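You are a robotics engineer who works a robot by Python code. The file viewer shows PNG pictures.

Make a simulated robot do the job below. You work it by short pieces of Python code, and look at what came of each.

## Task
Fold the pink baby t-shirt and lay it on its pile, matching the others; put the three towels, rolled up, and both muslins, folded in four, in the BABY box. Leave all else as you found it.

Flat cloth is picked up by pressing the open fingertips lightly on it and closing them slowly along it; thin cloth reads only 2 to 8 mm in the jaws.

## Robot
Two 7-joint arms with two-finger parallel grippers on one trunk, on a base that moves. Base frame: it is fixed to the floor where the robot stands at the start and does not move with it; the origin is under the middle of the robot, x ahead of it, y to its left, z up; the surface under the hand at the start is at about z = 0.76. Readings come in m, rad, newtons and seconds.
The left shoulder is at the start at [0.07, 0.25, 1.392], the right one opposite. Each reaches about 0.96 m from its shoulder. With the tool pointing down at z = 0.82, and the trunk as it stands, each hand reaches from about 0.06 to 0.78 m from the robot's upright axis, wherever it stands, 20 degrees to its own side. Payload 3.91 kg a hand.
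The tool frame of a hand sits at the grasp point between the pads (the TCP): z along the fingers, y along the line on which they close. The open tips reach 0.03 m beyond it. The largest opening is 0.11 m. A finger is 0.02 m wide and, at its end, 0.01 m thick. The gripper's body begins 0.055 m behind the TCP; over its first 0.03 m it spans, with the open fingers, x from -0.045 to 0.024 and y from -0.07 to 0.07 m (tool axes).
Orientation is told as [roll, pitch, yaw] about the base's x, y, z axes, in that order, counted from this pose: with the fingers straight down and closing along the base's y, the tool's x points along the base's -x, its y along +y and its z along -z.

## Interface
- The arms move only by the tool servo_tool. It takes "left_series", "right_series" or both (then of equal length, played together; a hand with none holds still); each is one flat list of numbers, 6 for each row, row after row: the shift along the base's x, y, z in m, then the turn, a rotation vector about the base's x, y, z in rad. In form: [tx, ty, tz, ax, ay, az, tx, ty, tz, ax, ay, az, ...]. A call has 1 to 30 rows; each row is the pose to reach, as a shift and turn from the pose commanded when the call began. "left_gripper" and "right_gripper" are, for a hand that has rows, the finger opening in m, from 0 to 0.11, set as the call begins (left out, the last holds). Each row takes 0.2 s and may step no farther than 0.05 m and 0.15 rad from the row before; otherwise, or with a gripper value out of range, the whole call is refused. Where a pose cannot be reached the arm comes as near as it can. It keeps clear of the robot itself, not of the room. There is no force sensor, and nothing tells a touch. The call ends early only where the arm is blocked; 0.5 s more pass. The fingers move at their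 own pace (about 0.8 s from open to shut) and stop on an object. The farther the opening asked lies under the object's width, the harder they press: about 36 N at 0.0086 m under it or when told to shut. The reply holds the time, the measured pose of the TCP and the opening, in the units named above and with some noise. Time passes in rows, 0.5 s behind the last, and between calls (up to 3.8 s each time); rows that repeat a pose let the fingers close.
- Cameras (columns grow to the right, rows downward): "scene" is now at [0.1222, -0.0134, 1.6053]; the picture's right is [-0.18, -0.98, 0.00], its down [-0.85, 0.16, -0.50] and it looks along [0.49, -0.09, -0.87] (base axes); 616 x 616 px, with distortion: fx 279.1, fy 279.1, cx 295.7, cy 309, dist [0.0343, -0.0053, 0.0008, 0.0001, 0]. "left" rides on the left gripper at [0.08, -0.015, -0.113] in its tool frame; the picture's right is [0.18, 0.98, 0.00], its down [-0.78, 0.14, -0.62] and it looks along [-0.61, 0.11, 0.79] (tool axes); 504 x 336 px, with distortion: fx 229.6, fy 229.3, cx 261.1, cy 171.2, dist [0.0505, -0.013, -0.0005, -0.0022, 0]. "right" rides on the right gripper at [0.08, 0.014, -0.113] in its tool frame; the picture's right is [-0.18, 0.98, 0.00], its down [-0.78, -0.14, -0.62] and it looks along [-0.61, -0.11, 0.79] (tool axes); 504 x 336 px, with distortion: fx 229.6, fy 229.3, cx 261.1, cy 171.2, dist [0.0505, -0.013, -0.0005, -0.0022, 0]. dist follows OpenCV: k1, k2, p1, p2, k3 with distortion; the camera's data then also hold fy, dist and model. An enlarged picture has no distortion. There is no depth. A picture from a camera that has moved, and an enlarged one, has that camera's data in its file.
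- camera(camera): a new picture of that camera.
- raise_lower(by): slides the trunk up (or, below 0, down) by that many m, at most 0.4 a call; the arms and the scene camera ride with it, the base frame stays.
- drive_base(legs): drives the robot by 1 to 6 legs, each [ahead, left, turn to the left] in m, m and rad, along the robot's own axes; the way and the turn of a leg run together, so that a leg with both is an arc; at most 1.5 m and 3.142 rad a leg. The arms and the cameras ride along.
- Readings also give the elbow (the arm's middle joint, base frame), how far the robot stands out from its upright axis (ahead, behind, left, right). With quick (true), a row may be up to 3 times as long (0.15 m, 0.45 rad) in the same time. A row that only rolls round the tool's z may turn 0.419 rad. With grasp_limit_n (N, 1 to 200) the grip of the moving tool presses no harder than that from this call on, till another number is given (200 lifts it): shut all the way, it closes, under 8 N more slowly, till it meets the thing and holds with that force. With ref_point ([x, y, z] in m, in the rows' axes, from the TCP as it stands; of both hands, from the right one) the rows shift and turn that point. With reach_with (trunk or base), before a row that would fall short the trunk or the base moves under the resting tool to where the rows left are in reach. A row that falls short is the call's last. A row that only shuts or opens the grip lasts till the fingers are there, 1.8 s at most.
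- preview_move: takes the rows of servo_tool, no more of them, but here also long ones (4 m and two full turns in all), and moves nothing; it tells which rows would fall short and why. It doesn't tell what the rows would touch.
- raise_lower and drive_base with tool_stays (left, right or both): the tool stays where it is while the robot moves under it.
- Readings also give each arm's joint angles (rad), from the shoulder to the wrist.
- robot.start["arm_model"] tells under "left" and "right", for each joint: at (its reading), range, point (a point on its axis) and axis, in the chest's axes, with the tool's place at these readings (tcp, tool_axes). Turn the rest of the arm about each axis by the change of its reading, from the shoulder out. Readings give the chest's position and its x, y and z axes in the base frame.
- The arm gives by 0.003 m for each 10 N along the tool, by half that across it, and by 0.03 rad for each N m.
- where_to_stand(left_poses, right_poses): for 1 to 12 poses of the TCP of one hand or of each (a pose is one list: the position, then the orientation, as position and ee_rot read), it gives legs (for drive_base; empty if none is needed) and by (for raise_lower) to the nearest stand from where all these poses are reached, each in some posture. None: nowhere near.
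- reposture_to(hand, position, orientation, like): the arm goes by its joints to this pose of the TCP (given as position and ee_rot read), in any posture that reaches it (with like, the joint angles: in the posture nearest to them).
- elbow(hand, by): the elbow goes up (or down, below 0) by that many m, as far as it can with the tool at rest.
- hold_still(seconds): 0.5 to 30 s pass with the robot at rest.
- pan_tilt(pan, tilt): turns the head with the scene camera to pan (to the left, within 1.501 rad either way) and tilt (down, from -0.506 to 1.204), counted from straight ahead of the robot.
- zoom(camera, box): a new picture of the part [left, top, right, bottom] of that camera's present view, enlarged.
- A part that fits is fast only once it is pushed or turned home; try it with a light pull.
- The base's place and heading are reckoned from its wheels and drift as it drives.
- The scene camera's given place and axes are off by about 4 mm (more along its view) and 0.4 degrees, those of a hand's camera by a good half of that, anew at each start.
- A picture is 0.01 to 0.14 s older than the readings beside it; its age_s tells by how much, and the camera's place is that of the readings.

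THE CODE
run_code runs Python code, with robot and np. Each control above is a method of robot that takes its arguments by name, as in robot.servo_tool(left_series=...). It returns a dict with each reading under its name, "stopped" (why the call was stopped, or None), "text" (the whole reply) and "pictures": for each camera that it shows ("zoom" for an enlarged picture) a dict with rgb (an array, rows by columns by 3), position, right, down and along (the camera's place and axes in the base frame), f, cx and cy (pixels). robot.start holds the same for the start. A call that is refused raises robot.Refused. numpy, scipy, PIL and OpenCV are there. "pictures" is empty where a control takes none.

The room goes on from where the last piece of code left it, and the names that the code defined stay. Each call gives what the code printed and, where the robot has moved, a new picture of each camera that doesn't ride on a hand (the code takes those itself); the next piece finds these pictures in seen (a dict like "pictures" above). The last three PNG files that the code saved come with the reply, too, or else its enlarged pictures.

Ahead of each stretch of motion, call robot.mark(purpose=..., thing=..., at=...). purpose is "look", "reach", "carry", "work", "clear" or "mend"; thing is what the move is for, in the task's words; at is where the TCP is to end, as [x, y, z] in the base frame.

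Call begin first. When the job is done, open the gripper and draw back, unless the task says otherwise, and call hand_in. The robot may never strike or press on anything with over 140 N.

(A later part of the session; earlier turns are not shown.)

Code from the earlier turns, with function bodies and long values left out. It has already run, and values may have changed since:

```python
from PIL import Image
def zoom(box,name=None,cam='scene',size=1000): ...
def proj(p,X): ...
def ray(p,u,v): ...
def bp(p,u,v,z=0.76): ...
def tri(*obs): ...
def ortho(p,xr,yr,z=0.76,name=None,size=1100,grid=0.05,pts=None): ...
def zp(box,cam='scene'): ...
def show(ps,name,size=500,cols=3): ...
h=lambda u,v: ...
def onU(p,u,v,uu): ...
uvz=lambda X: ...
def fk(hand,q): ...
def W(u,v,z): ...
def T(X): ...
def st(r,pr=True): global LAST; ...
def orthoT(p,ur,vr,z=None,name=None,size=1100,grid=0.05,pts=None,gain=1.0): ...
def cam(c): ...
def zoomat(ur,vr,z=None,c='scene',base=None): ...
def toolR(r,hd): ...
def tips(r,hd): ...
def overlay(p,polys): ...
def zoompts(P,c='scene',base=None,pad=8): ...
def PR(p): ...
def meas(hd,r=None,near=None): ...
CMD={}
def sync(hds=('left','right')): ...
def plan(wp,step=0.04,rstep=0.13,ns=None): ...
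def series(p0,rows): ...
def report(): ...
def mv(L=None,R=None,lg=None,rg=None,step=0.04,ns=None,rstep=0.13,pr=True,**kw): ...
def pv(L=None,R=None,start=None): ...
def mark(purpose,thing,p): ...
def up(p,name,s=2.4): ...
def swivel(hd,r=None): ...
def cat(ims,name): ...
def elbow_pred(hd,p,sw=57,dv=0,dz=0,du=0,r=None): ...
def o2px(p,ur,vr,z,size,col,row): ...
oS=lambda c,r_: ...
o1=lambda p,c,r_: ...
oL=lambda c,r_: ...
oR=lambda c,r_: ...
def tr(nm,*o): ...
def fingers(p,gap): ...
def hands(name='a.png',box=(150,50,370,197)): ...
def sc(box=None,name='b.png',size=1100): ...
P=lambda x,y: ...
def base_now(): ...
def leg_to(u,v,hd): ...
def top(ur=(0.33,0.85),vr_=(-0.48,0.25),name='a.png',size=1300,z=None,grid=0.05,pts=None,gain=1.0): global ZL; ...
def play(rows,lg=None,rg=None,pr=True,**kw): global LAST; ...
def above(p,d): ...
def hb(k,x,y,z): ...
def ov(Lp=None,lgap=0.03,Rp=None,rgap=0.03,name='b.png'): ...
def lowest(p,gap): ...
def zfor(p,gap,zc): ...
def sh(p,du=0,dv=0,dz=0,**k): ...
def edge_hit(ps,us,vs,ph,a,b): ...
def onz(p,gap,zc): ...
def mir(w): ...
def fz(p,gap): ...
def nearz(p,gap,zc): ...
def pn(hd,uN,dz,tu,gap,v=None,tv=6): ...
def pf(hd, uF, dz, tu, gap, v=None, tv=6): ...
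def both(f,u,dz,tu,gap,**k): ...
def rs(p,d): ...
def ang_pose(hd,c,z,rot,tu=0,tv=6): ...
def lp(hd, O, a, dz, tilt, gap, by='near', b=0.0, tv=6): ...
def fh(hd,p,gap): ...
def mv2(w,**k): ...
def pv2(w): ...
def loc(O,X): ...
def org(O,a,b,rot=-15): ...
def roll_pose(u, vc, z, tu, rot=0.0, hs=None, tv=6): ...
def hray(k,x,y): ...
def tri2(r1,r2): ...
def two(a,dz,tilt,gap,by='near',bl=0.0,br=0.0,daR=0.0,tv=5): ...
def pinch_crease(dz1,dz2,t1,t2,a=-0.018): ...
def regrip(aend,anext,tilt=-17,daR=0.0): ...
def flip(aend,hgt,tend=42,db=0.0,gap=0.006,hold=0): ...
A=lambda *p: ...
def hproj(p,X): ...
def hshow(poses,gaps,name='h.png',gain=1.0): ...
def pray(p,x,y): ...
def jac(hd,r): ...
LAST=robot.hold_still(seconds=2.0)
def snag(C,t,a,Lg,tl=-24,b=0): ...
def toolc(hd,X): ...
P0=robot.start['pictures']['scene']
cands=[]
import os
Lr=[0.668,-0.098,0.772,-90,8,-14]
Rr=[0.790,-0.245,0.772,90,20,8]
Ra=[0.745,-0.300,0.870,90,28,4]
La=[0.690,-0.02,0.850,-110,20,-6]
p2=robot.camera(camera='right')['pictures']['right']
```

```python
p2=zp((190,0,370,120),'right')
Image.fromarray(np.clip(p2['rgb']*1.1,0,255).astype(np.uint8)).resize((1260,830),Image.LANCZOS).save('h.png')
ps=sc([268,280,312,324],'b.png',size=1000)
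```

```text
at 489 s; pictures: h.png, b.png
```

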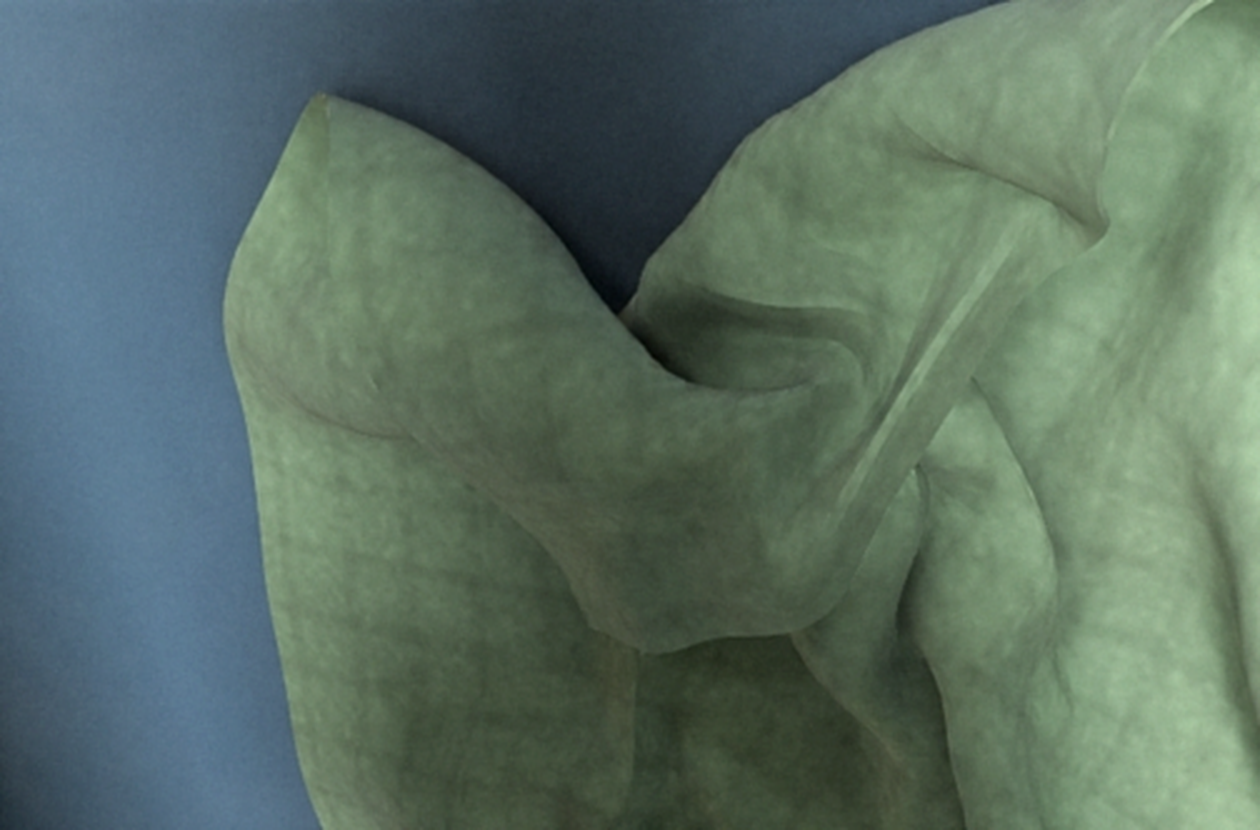

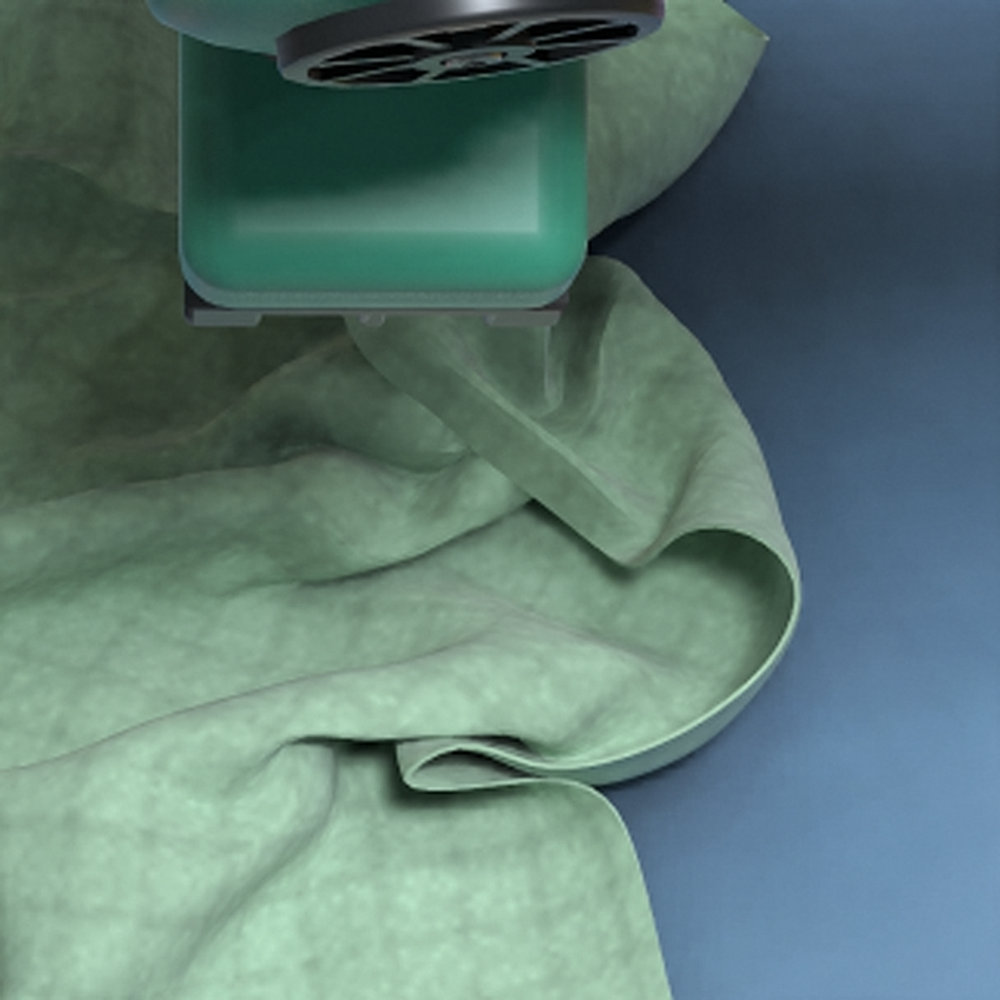

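```python
def tri_sh(ps,sx,sy,ssz,ph,hx,hy,hw,hd='right'):
    o,d=pray(ps,sx*616/ssz,sy*616/ssz)
    if hd=='right': o=o+np.array([0.011,0.003,0.0055])
    k=ph['rgb'].shape[1]/hw
    return tri2((o,d),pray(ph,hx*k,hy*k))
for n,s_,h_ in (('flap corner',(635,565),(1105,235)),('ridge end',(470,452),(915,470)),('far tip',(768,38),(322,95)),('loop top',(720,530),(1125,100)),('notch',(590,250),(620,315)),('dimple',(550,412),(850,370)),('flap left',(352,325),(795,632))):
    print(n,tri_sh(ps,*s_,1000,p2,*h_,1260))
```

```text
flap corner (array([ 0.7084, -0.3365,  0.7733]), 0.0031)
ridge end (array([ 0.729 , -0.3124,  0.7746]), 0.0052)
far tip (array([ 0.8045, -0.3604,  0.773 ]), 0.0056)
loop top (array([ 0.7057, -0.3501,  0.785 ]), 0.0004)
notch (array([ 0.7692, -0.3312,  0.7683]), 0.0061)
dimple (array([ 0.7374, -0.3242,  0.7721]), 0.0057)
flap left (array([ 0.7418, -0.2964,  0.7887]), 0.0032)
at 489 s; pictures: none, as the robot has not moved
```

```python
Rg=onz([0.806,-0.346,0,90,8,0],0.066,0.762+0.0005)
print(Rg,fz(Rg,0.066))
pv(R=[sh(Rg,-0.015,0,0.035,tu=16),Rg])
mark('reach','green muslin',Rg)
mv(R=[sh(Rg,-0.014,0.004,0.035,tu=16),Rg],rg=0.066,step=[0.035,0.02],pr=False)
hp=hands('h.png',(110,10,410,210))
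mv(R=[onz(Rg,0.0,0.762+0.001)],rg=0,ns=[3],grasp_limit_n=30)
if LAST['right_finger_gap']>0.001:
    R6=[0.775,-0.385,0.905,90,42,0]
    mark('work','green muslin',R6)
    mv(R=[[0.798,-0.362,0.815,90,25,0],R6],step=0.03)
    p1=robot.camera(camera='left')['pictures']['left']
    Image.fromarray(np.clip(p1['rgb']*1.3,0,255).astype(np.uint8)).resize((1008,672),Image.LANCZOS).save('l.png')
    ps=sc([235,245,345,335],'b.png',size=1100)
```

```text
[0.806, -0.346, np.float64(0.7704649794787659), 90, 8, 0] (np.float64(0.7624999999999998), np.float64(0.7730771556729649))
every row is in reach
t=492.1 | L [ 0.689 -0.02   0.851] [-110   20   -6] err(mm) [-0.8 -0.5  0.6] gap 0.0300 el [0.37 0.22 1.23] | R [ 0.805 -0.345  0.768] [90  8  0] err(mm) [-0.7  0.5  2. ] gap 0.0092 el [ 0.57 -0.59  1.18] 
t=494.2 | L [ 0.69  -0.021  0.85 ] [-110   20   -6] err(mm) [-0.4 -0.6  0.5] gap 0.0300 el [0.37 0.22 1.23] | R [ 0.775 -0.384  0.905] [90 42  0] err(mm) [-0.2  0.5  0.4] gap 0.0026 el [ 0.57 -0.71  1.25]
at 495 s; pictures: scene, h.png, l.png, b.png
```

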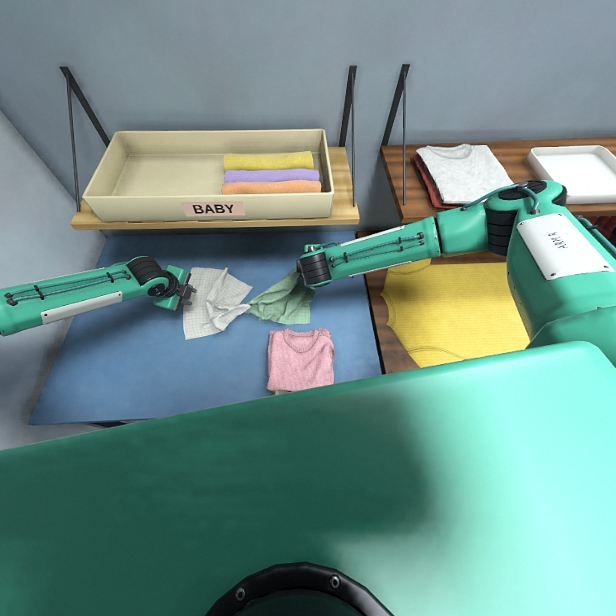

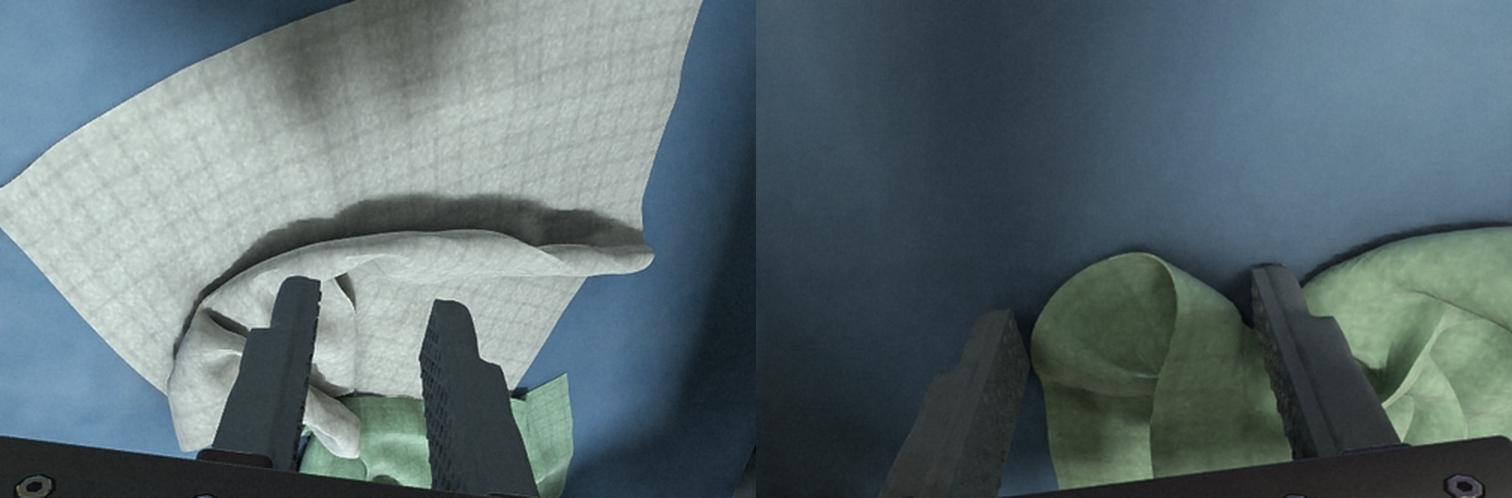

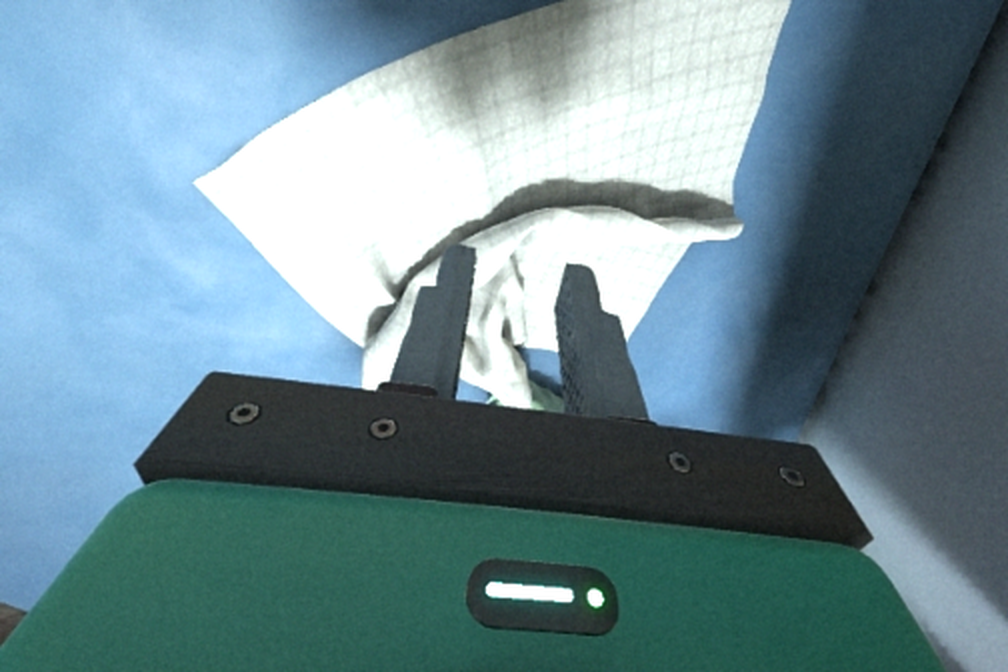

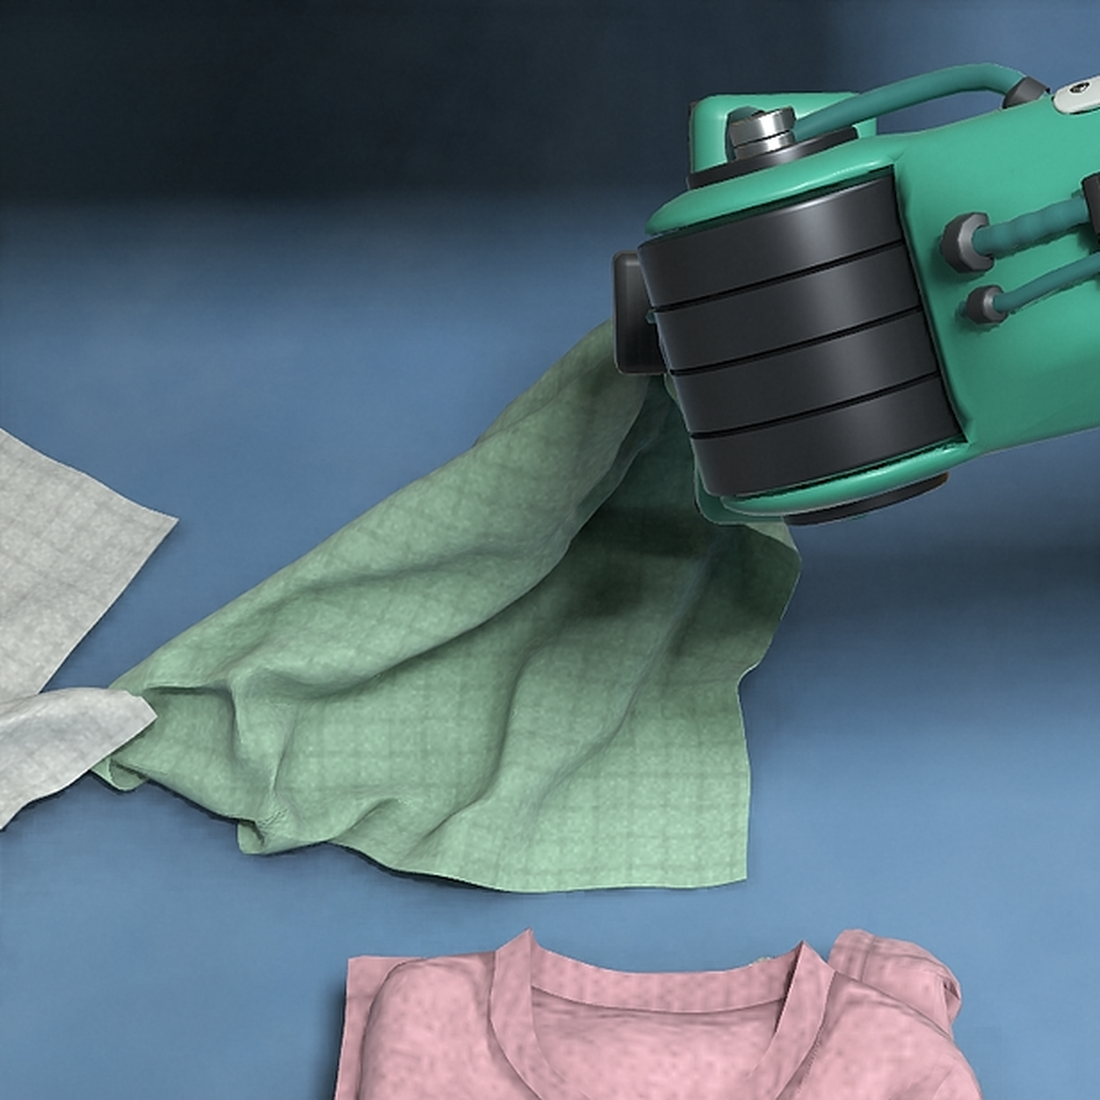

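```python
p2=robot.camera(camera='right')['pictures']['right']
Image.fromarray(np.clip(p2['rgb']*1.4,0,255).astype(np.uint8)).resize((1260,840),Image.LANCZOS).save('h.png')
ps=sc([243,296,279,328],'b.png',size=1000)
```

```text
at 495 s; pictures: h.png, b.png
```

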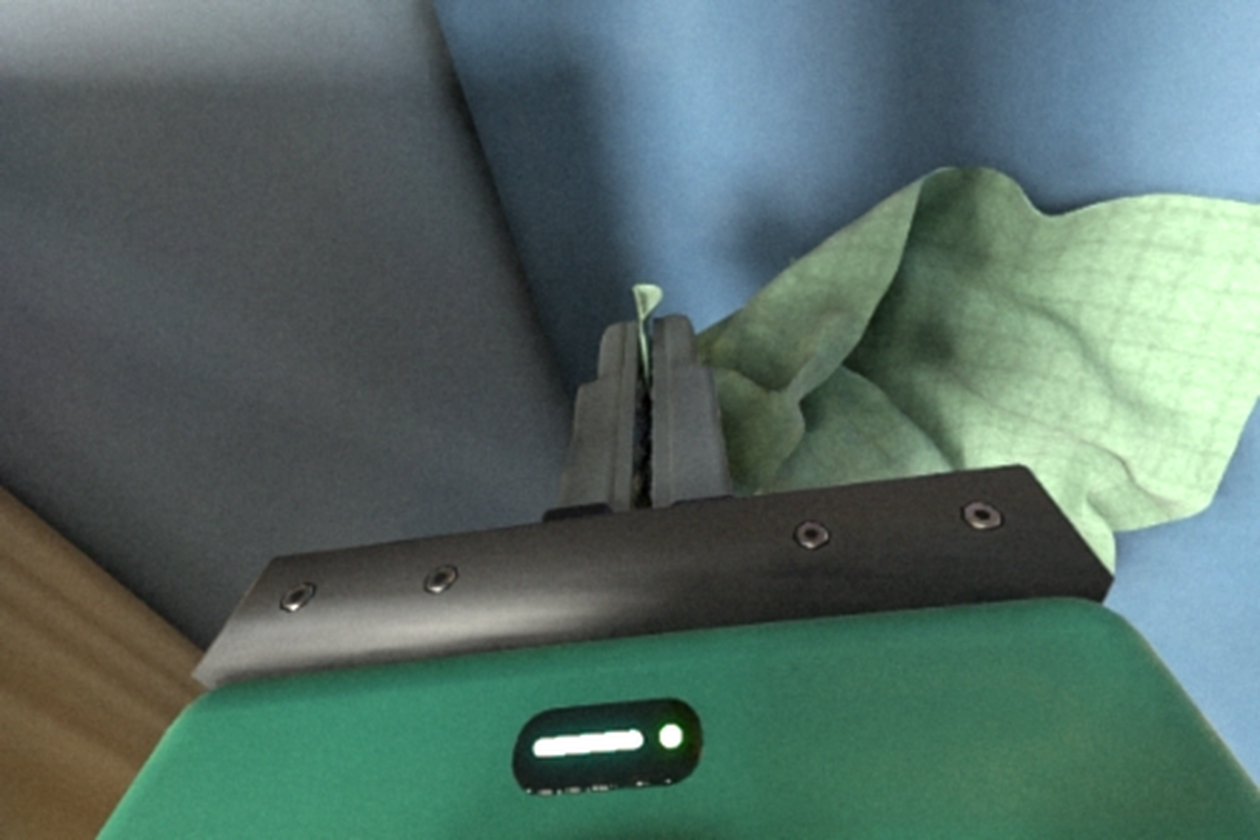

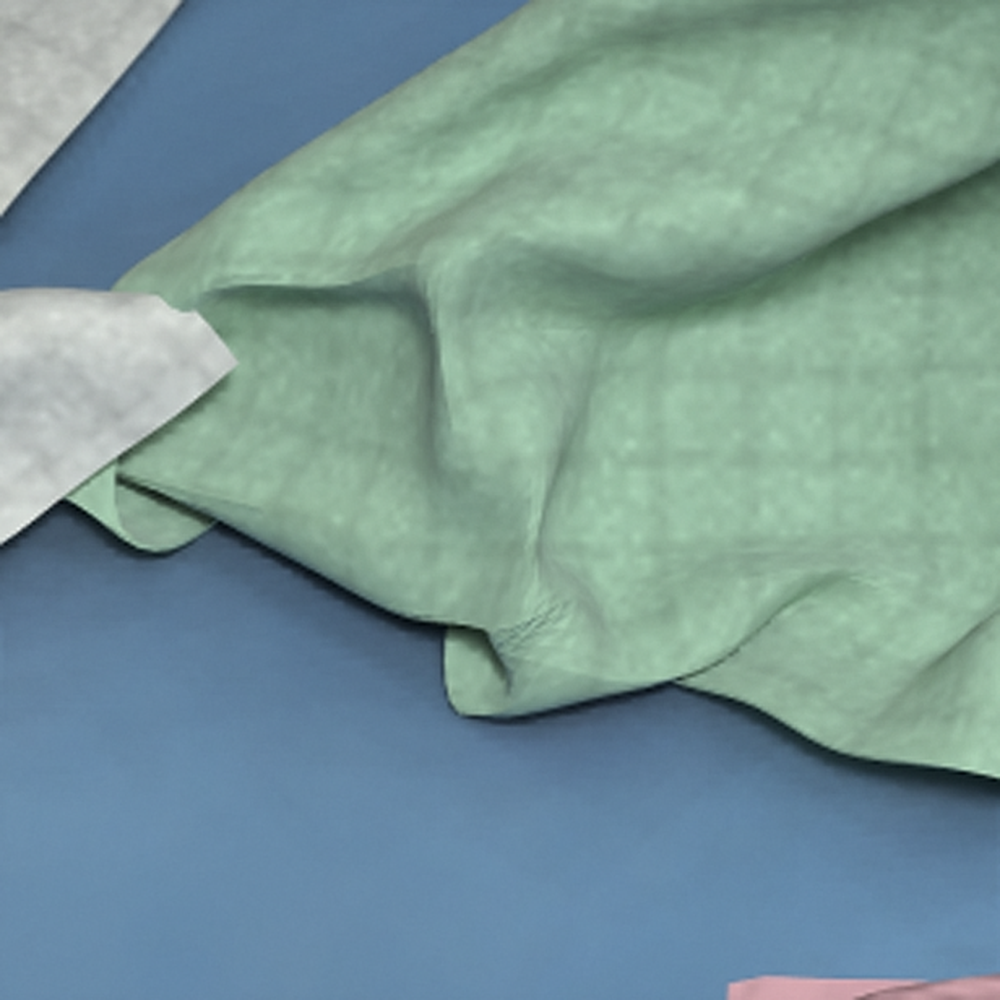

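```python
R7=[0.755,-0.385,0.935,90,34,36]
pv(R=[R7])
mark('work','green muslin',R7)
mv(R=[R7],step=0.03)
ps=sc([245,240,335,330],'b.png',size=1100)
p2=robot.camera(camera='right')['pictures']['right']
Image.fromarray(np.clip(p2['rgb']*1.4,0,255).astype(np.uint8)).resize((1260,840),Image.LANCZOS).save('h.png')
```

```text
every row is in reach
t=496.1 | L [ 0.69  -0.021  0.851] [-110   20   -6] err(mm) [-0.4 -0.7  0.8] gap 0.0300 el [0.37 0.22 1.23] | R [ 0.755 -0.385  0.935] [90 34 36] err(mm) [-0.2 -0.2  0.4] gap 0.0026 el [ 0.51 -0.81  1.25]
at 497 s; pictures: scene, b.png, h.png
```

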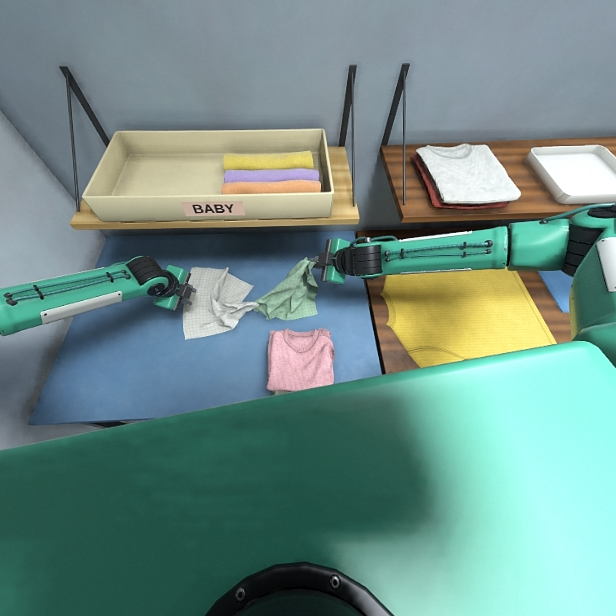

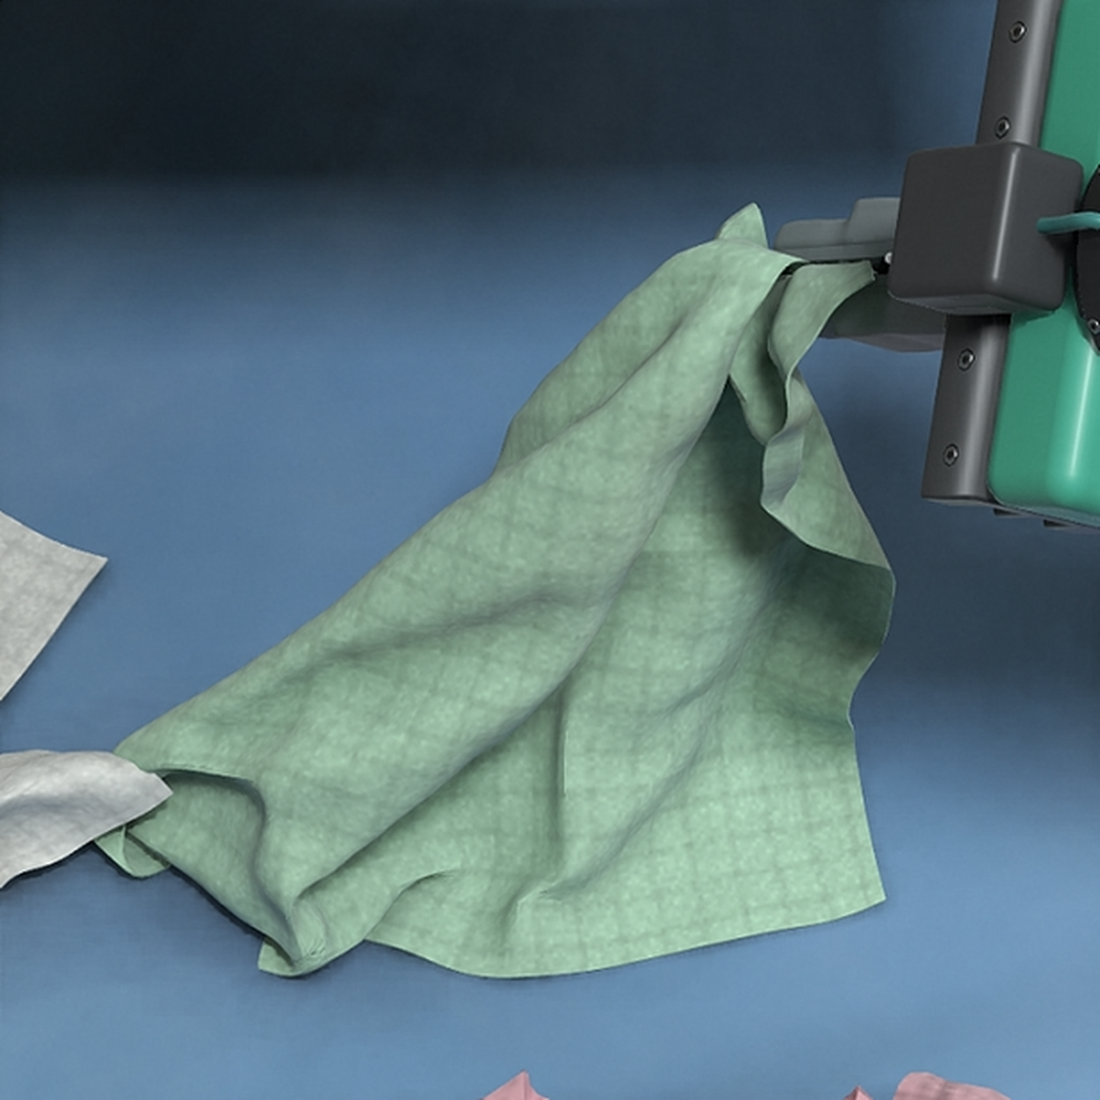

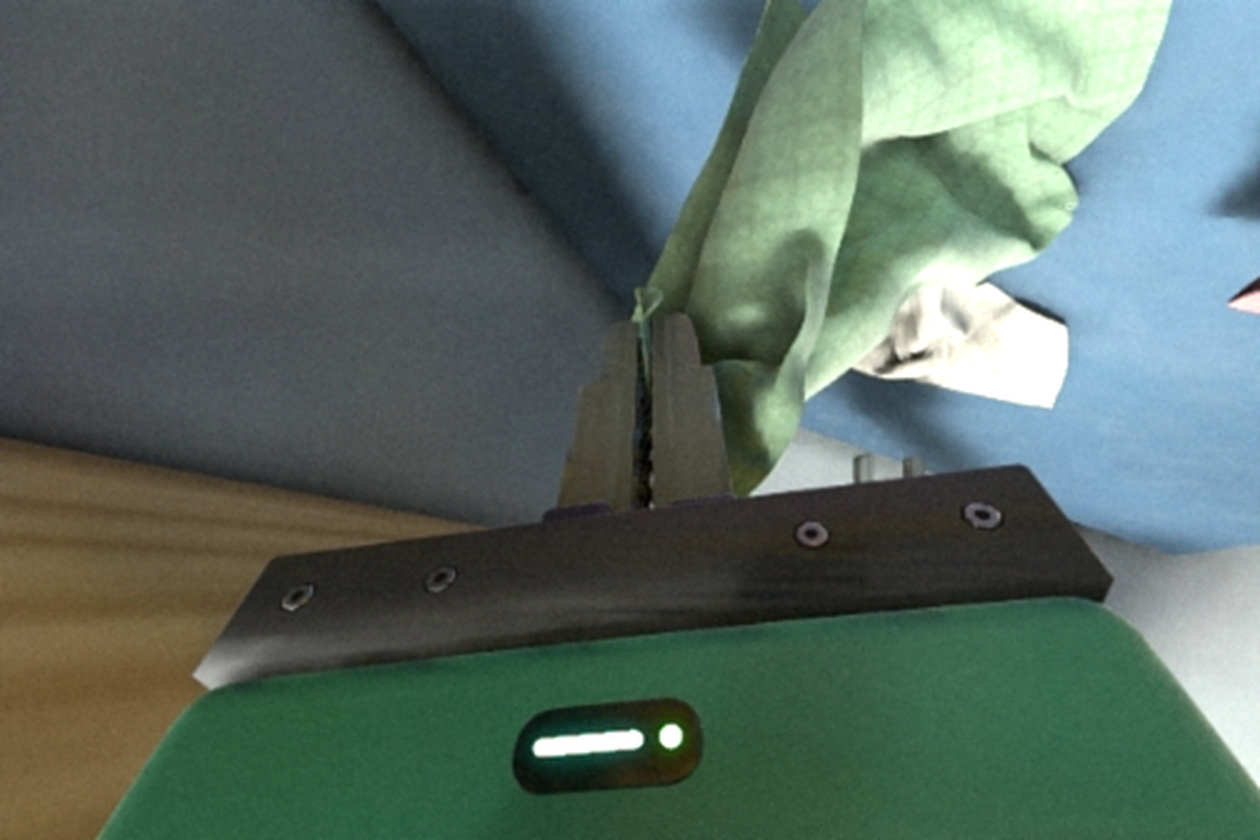

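```python
R8=onz([0.852,-0.352,0,90,26,0],0.02,0.762+0.004)
w=[[0.785,-0.368,0.84,90,30,14],[0.82,-0.356,0.795,90,27,4],R8]
pv(R=w)
mark('carry','green muslin',R8)
mv(R=w,step=0.03)
R9=[0.78,-0.33,0.86,75,30,10]
mark('clear','green muslin',R9)
mv(R=[sh(R8,0,0,0.006),sh(R8,-0.012,-0.004,0.045),R9],rg=0.035,ns=[2,2,3])
p2=robot.camera(camera='right')['pictures']['right']
Image.fromarray(np.clip(p2['rgb']*1.4,0,255).astype(np.uint8)).resize((1260,840),Image.LANCZOS).save('h.png')
```

```text
every row is in reach
t=499.2 | L [ 0.689 -0.02   0.851] [-110   20   -6] err(mm) [-0.5 -0.1  0.6] gap 0.0300 el [0.37 0.22 1.23] | R [ 0.852 -0.351  0.777] [90 26  0] err(mm) [-0.3  1.1  0.5] gap 0.0026 el [ 0.58 -0.58  1.21] 
t=501.4 | L [ 0.689 -0.021  0.851] [-110   20   -6] err(mm) [-0.8 -0.6  1. ] gap 0.0300 el [0.37 0.22 1.23] | R [ 0.78  -0.33   0.861] [75 30 10] err(mm) [ 0.1 -0.2  1.2] gap 0.0344 el [ 0.58 -0.67  1.24]
at 501 s; pictures: scene, h.png
```

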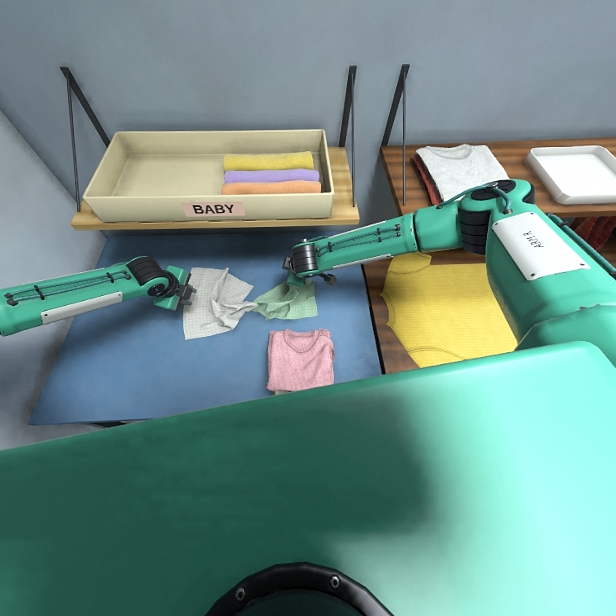

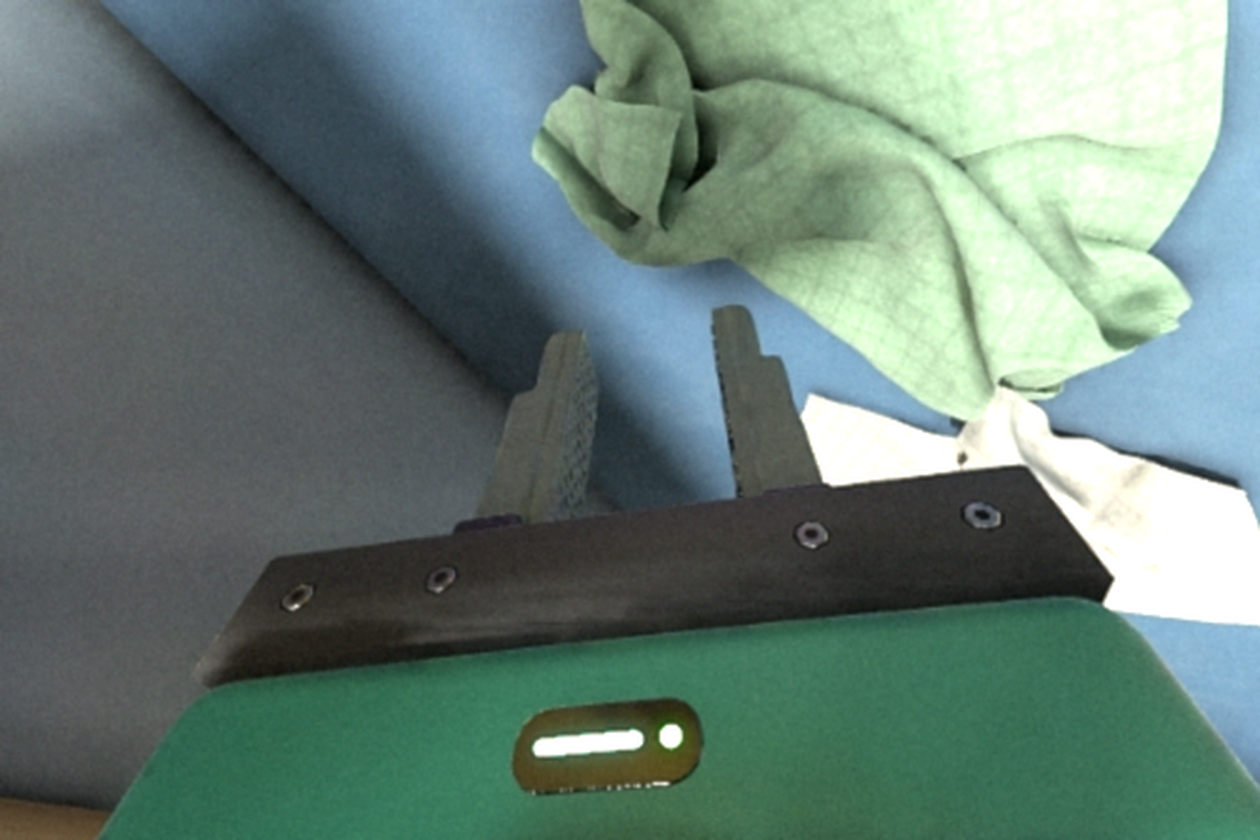

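```python
pK=zp((200,0,320,110),'right')
Image.fromarray(np.clip(pK['rgb']*1.3,0,255).astype(np.uint8)).resize((1260,830),Image.LANCZOS).save('h.png')
top((0.5,0.98),(-0.48,0.15),name='t.png',size=1200)
```

```text
at 501 s; pictures: h.png, t.png
```

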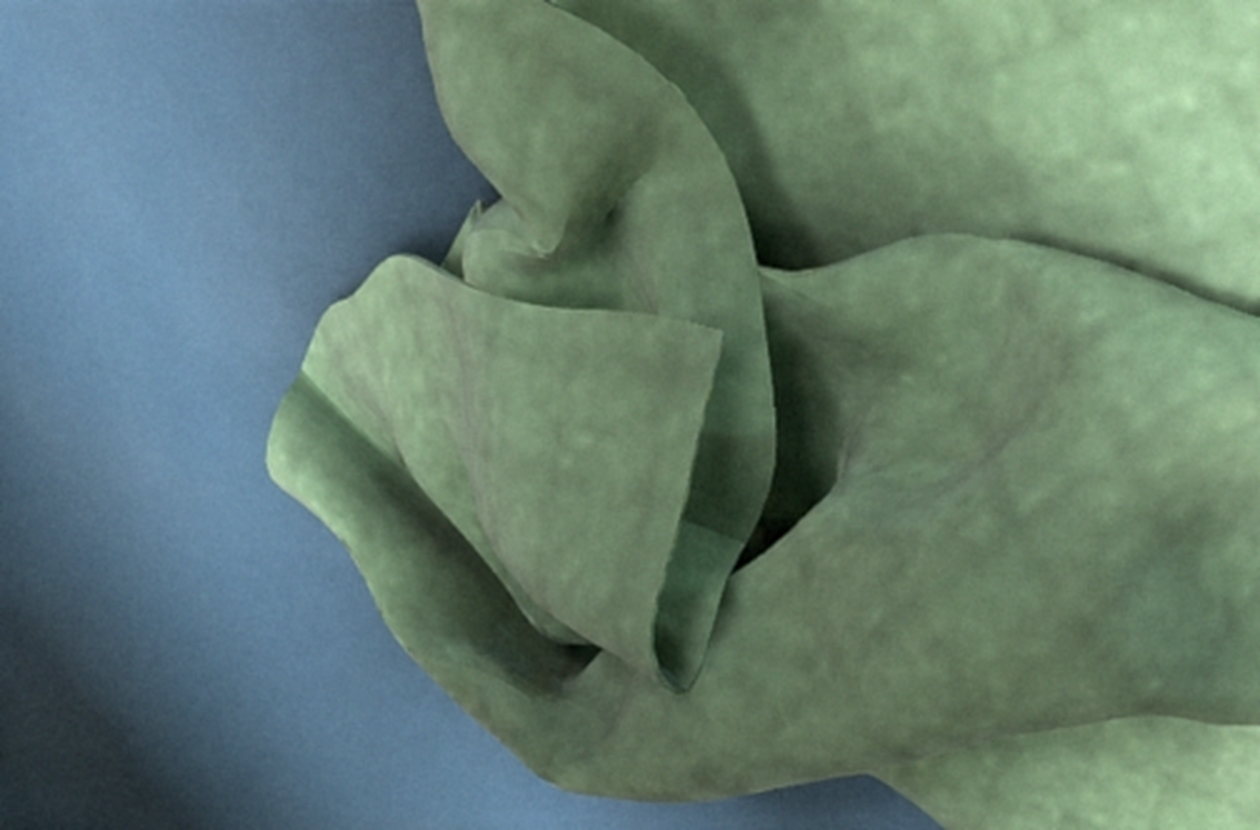

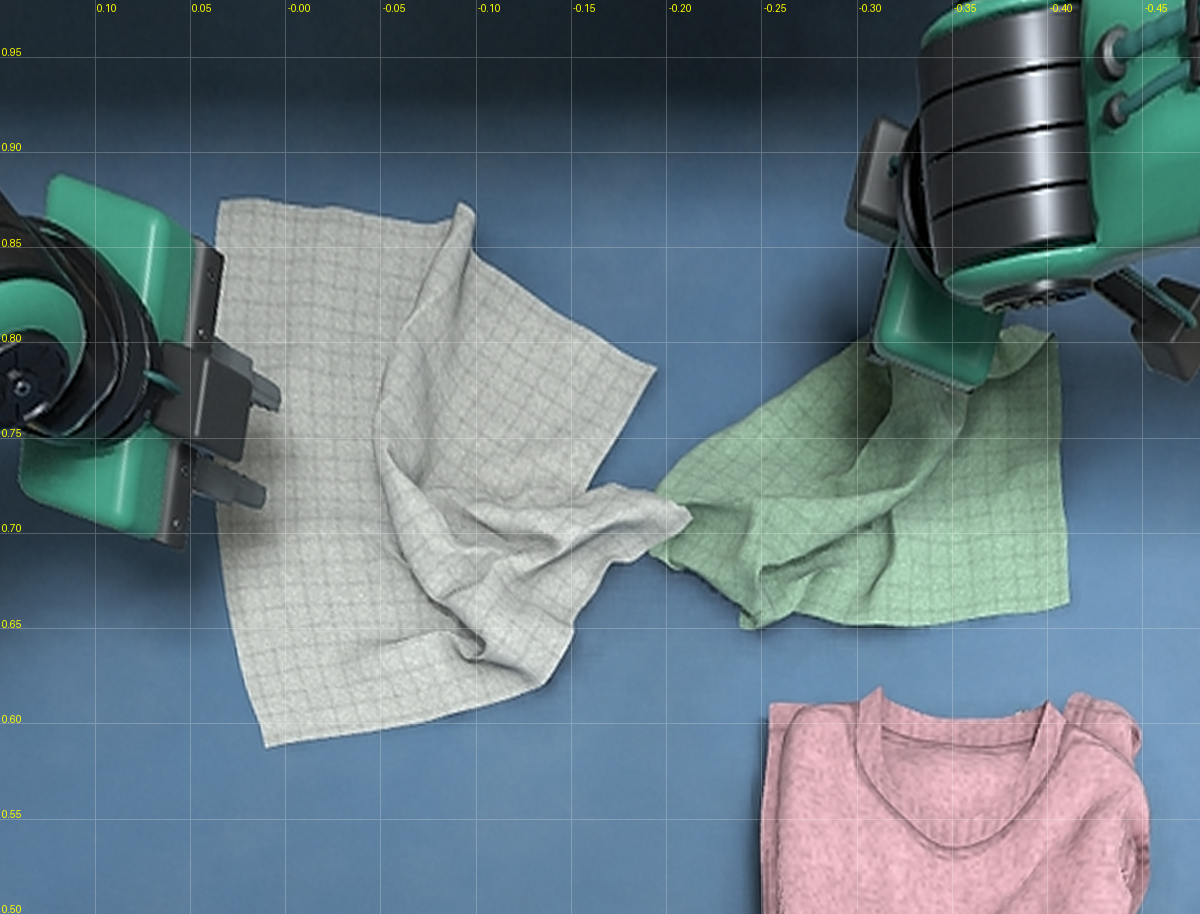

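```python
THING='white muslin'
Lh=[0.785,0.030,0.850,-175,32,-2]; Rh=[0.612,-0.005,0.855,5,12,0]
print(pv(L=[Lh],R=[[0.68,-0.17,0.875,40,22,8],Rh]))
mark('reach',THING,[0.865,0.028,0.765])
mv(L=[[0.74,0.01,0.852,-145,26,-4],Lh],R=[[0.68,-0.17,0.875,40,22,8],Rh],lg=0.028,rg=0.028,step=0.045,rstep=0.14)
LAST=robot.raise_lower(by=-0.06);sync();report()
top((0.5,0.98),(-0.48,0.15),name='t.png',size=1200)
```

```text
Traceback (most recent call last):
  File "code212", line 3, in <module>
    print(pv(L=[Lh],R=[[0.68,-0.17,0.875,40,22,8],Rh]))
          ~~^^^^^^^^^^^^^^^^^^^^^^^^^^^^^^^^^^^^^^^^^^
  File "code11", line 77, in pv
    t=robot.preview_move(**a)['text'];print(t);return t
      ~~~~~~~~~~~~~~~~~~^^^^^
Refused: give rows for one hand, or as many for the one as for the other
at 501 s; pictures: none, as the robot has not moved
```

```python
wl=[[0.74,0.01,0.852,-145,26,-4],Lh];wr=[[0.68,-0.17,0.875,40,22,8],Rh]
assert 'every' in pv(L=wl,R=wr)
mark('reach',THING,[0.865,0.028,0.765])
mv(L=wl,R=wr,lg=0.028,rg=0.028,step=0.045,rstep=0.14)
LAST=robot.raise_lower(by=-0.06);sync();report();print(CMD)
top((0.5,0.98),(-0.48,0.15),name='t.png',size=1200)
hp=hands('h.png',(110,0,410,200))
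```

```text
right hand would fall short: row 2 (row 2: the arm would meet the robot's body; short by 0.006 m and 0.017 rad; the last pose is in reach with the trunk moved by -0.3 m; with reach_with the robot looks for a place from which the rows are in reach)
Traceback (most recent call last):
  File "code213", line 2, in <module>
    assert 'every' in pv(L=wl,R=wr)
           ^^^^^^^^^^^^^^^^^^^^^^^^
AssertionError
at 501 s; pictures: scene
```

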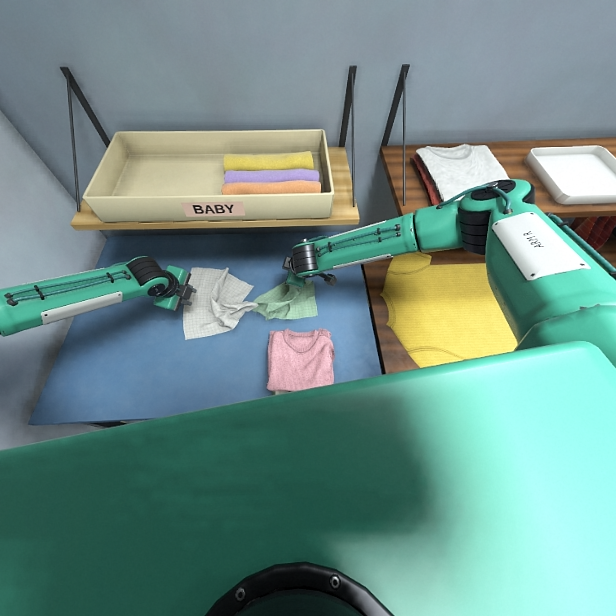

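```python
def ok(L=None,R=None):
    a={}
    for h,w in(('left',L),('right',R)):
        if w is not None:a[h+'_series']=series(CMD[h],[list(x)+[0]*(6-len(x)) for x in w])
    t=robot.preview_move(**a)['text'];return 'OK' if 'every' in t else t[:260]
mid=[0.68,-0.17,0.875,40,22,8]
for p in ([0.612,-0.005,0.855,5,12,0],[0.612,-0.005,0.855,5,12,12],[0.612,-0.005,0.855,5,0,0],[0.55,-0.005,0.855,5,12,0],[0.612,-0.06,0.855,5,12,0]):
    print(p,ok(R=[mid,p]))
far=[0.55,0.2,1.0,-90,10,0]
for p in ([0.612,-0.005,0.855,5,12,0],[0.52,0.12,0.84,0,15,20],[0.52,0.12,0.84,0,15,0],[0.52,0.06,0.84,0,15,10]):
    print('Laway',p,ok(L=[far,far],R=[mid,p]))
print(base_now(),T(LAST['chest position']))
```

```text
[0.612, -0.005, 0.855, 5, 12, 0] right hand would fall short: row 2 (row 2: the arm would meet the other arm; short by 0.063 m and 0.209 rad; the last pose is in reach with the trunk moved by -0.3 m; with reach_with the robot looks for a place from which the rows are in reach)
[0.612, -0.005, 0.855, 5, 12, 12] right hand would fall short: row 2 (row 2: the arm would meet the other arm; short by 0.026 m and 0.105 rad; the last pose is in reach with the trunk moved by 0.05 m; with reach_with the robot looks for a place from which the rows are in reach)
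[0.612, -0.005, 0.855, 5, 0, 0] right hand would fall short: row 2 (row 2: the arm would meet the other arm; short by 0.076 m and 0.314 rad; the last pose is in reach with the trunk moved by -0.3 m; with reach_with the robot looks for a place from which the rows are in reach)
[0.55, -0.005, 0.855, 5, 12, 0] OK
[0.612, -0.06, 0.855, 5, 12, 0] OK
Laway [0.612, -0.005, 0.855, 5, 12, 0] right hand would fall short: row 2 (row 2: the arm would meet the robot's body; short by 0.006 m and 0.017 rad; the last pose is in reach with the trunk moved by -0.3 m; with reach_with the robot looks for a place from which the rows are in reach)
Laway [0.52, 0.12, 0.84, 0, 15, 20] right hand would fall short: row 2 (row 2: the arm would meet the robot's body; short by 0.082 m and 0.192 rad; no clear posture reaches the last pose from here; it does with the base 0.071 m ahead and 0.071 to the left; with reach_with the robot looks for a p
Laway [0.52, 0.12, 0.84, 0, 15, 0] right hand would fall short: row 2 (row 2: the arm would meet the robot's body; short by 0.136 m and 0.297 rad; no clear posture reaches the last pose from here; it does with the base 0.0 m ahead and 0.2 to the left; with reach_with the robot looks for a place
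Laway [0.52, 0.06, 0.84, 0, 15, 10] right hand would fall short: row 2 (row 2: the arm would meet the robot's body; short by 0.045 m and 0.122 rad; the last pose is in reach with the trunk moved by -0.35 m; with reach_with the robot looks for a place from which the rows are in reach)
(np.float64(0.10037009348422822), np.float64(-0.33333930811407064), 0.15300000000000002) [ 0.10357532 -0.33193699  1.3532    ]
at 501 s; pictures: scene
```

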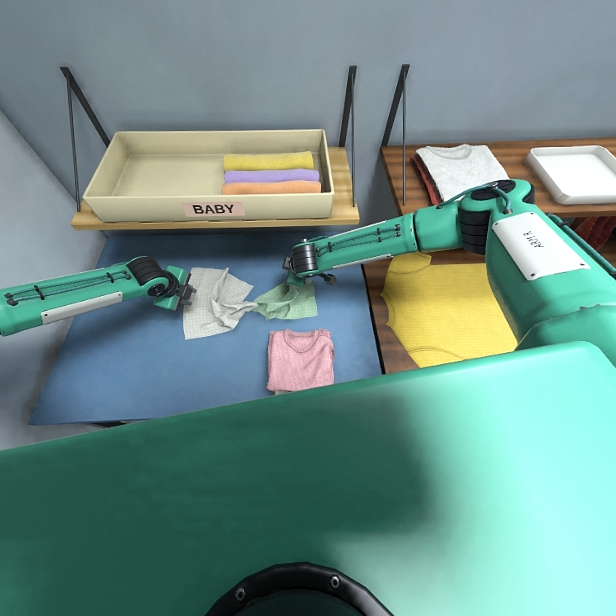

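```python
leg=leg_to(0.112,-0.326,0.45);print(leg)
mark('reach',THING,[0.76,-0.13,0.86])
LAST=robot.drive_base(legs=[list(map(float,leg))] if np.ndim(leg)==1 else leg,tool_stays='left');sync();report();print(base_now(),LAST['stopped'],CMD)
Lh=[0.785,0.030,0.858,-175,32,-2]; Rh=[0.606,-0.002,0.862,5,12,0]
wl=[[0.74,0.01,0.855,-145,26,-4],Lh];wr=[[0.66,-0.09,0.865,48,18,8],Rh]
print(ok(L=wl,R=wr))
```

```text
[0.013333687217703106, 0.0035678119693499932, 0.297]
t=504.6 | L [ 0.688 -0.019  0.851] [-110   20   -6] err(mm) [0. 0. 0.] gap 0.0300 el [0.33 0.19 1.2 ] | R [ 0.76  -0.122  0.86 ] [92 26 18] err(mm) [0. 0. 0.] gap 0.0344 el [ 0.67 -0.51  1.24] 
(np.float64(0.10745021263392769), np.float64(-0.32376476306868807), 0.45899999999999996) None {'left': array([ 6.88111747e-01, -1.87812291e-02,  8.50549256e-01, -1.09521262e+02,
        2.00803899e+01, -5.93816552e+00]), 'right': array([ 0.7596035 , -0.1218864 ,  0.86034667, 92.30845298, 25.70111542,
       18.35170385])}
OK
at 505 s; pictures: scene
```

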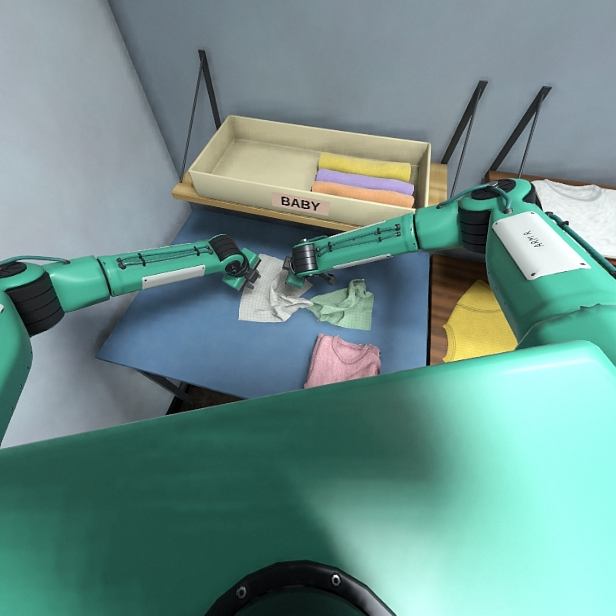

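```python
top((0.4,0.98),(-0.52,0.15),name='a.png',size=1200)
ZK=sc([335,268,385,318],'b.png',size=800)
mark('reach',THING,[0.865,0.028,0.765])
mv(L=wl,R=wr,lg=0.028,rg=0.028,step=0.045,rstep=0.14)
LAST=robot.raise_lower(by=-0.068);sync();report();print(CMD)
hp=hands('h.png',(110,0,410,200))
```

```text
t=507.4 | L [0.785 0.031 0.858] [-175   32   -2] err(mm) [0.1 1.3 0.1] gap 0.0281 el [0.37 0.16 1.23] | R [ 0.605 -0.001  0.862] [ 5 12  0] err(mm) [-1.3  0.8 -0. ] gap 0.0285 el [ 0.59 -0.36  1.15] 
t=508.8 | L [0.784 0.03  0.791] [-175   32   -2] err(mm) [0. 0. 0.] gap 0.0281 el [0.37 0.16 1.16] | R [ 0.605 -0.002  0.795] [ 5 12  0] err(mm) [0. 0. 0.] gap 0.0285 el [ 0.6  -0.36  1.09] 
{'left': array([ 7.84477814e-01,  3.02308258e-02,  7.90812361e-01, -1.75002216e+02,
        3.21516599e+01, -2.13017893e+00]), 'right': array([ 6.04692769e-01, -1.62046687e-03,  7.95427022e-01,  4.91461211e+00,
        1.21473832e+01, -1.45156032e-01])}
at 509 s; pictures: scene, a.png, b.png, h.png
```

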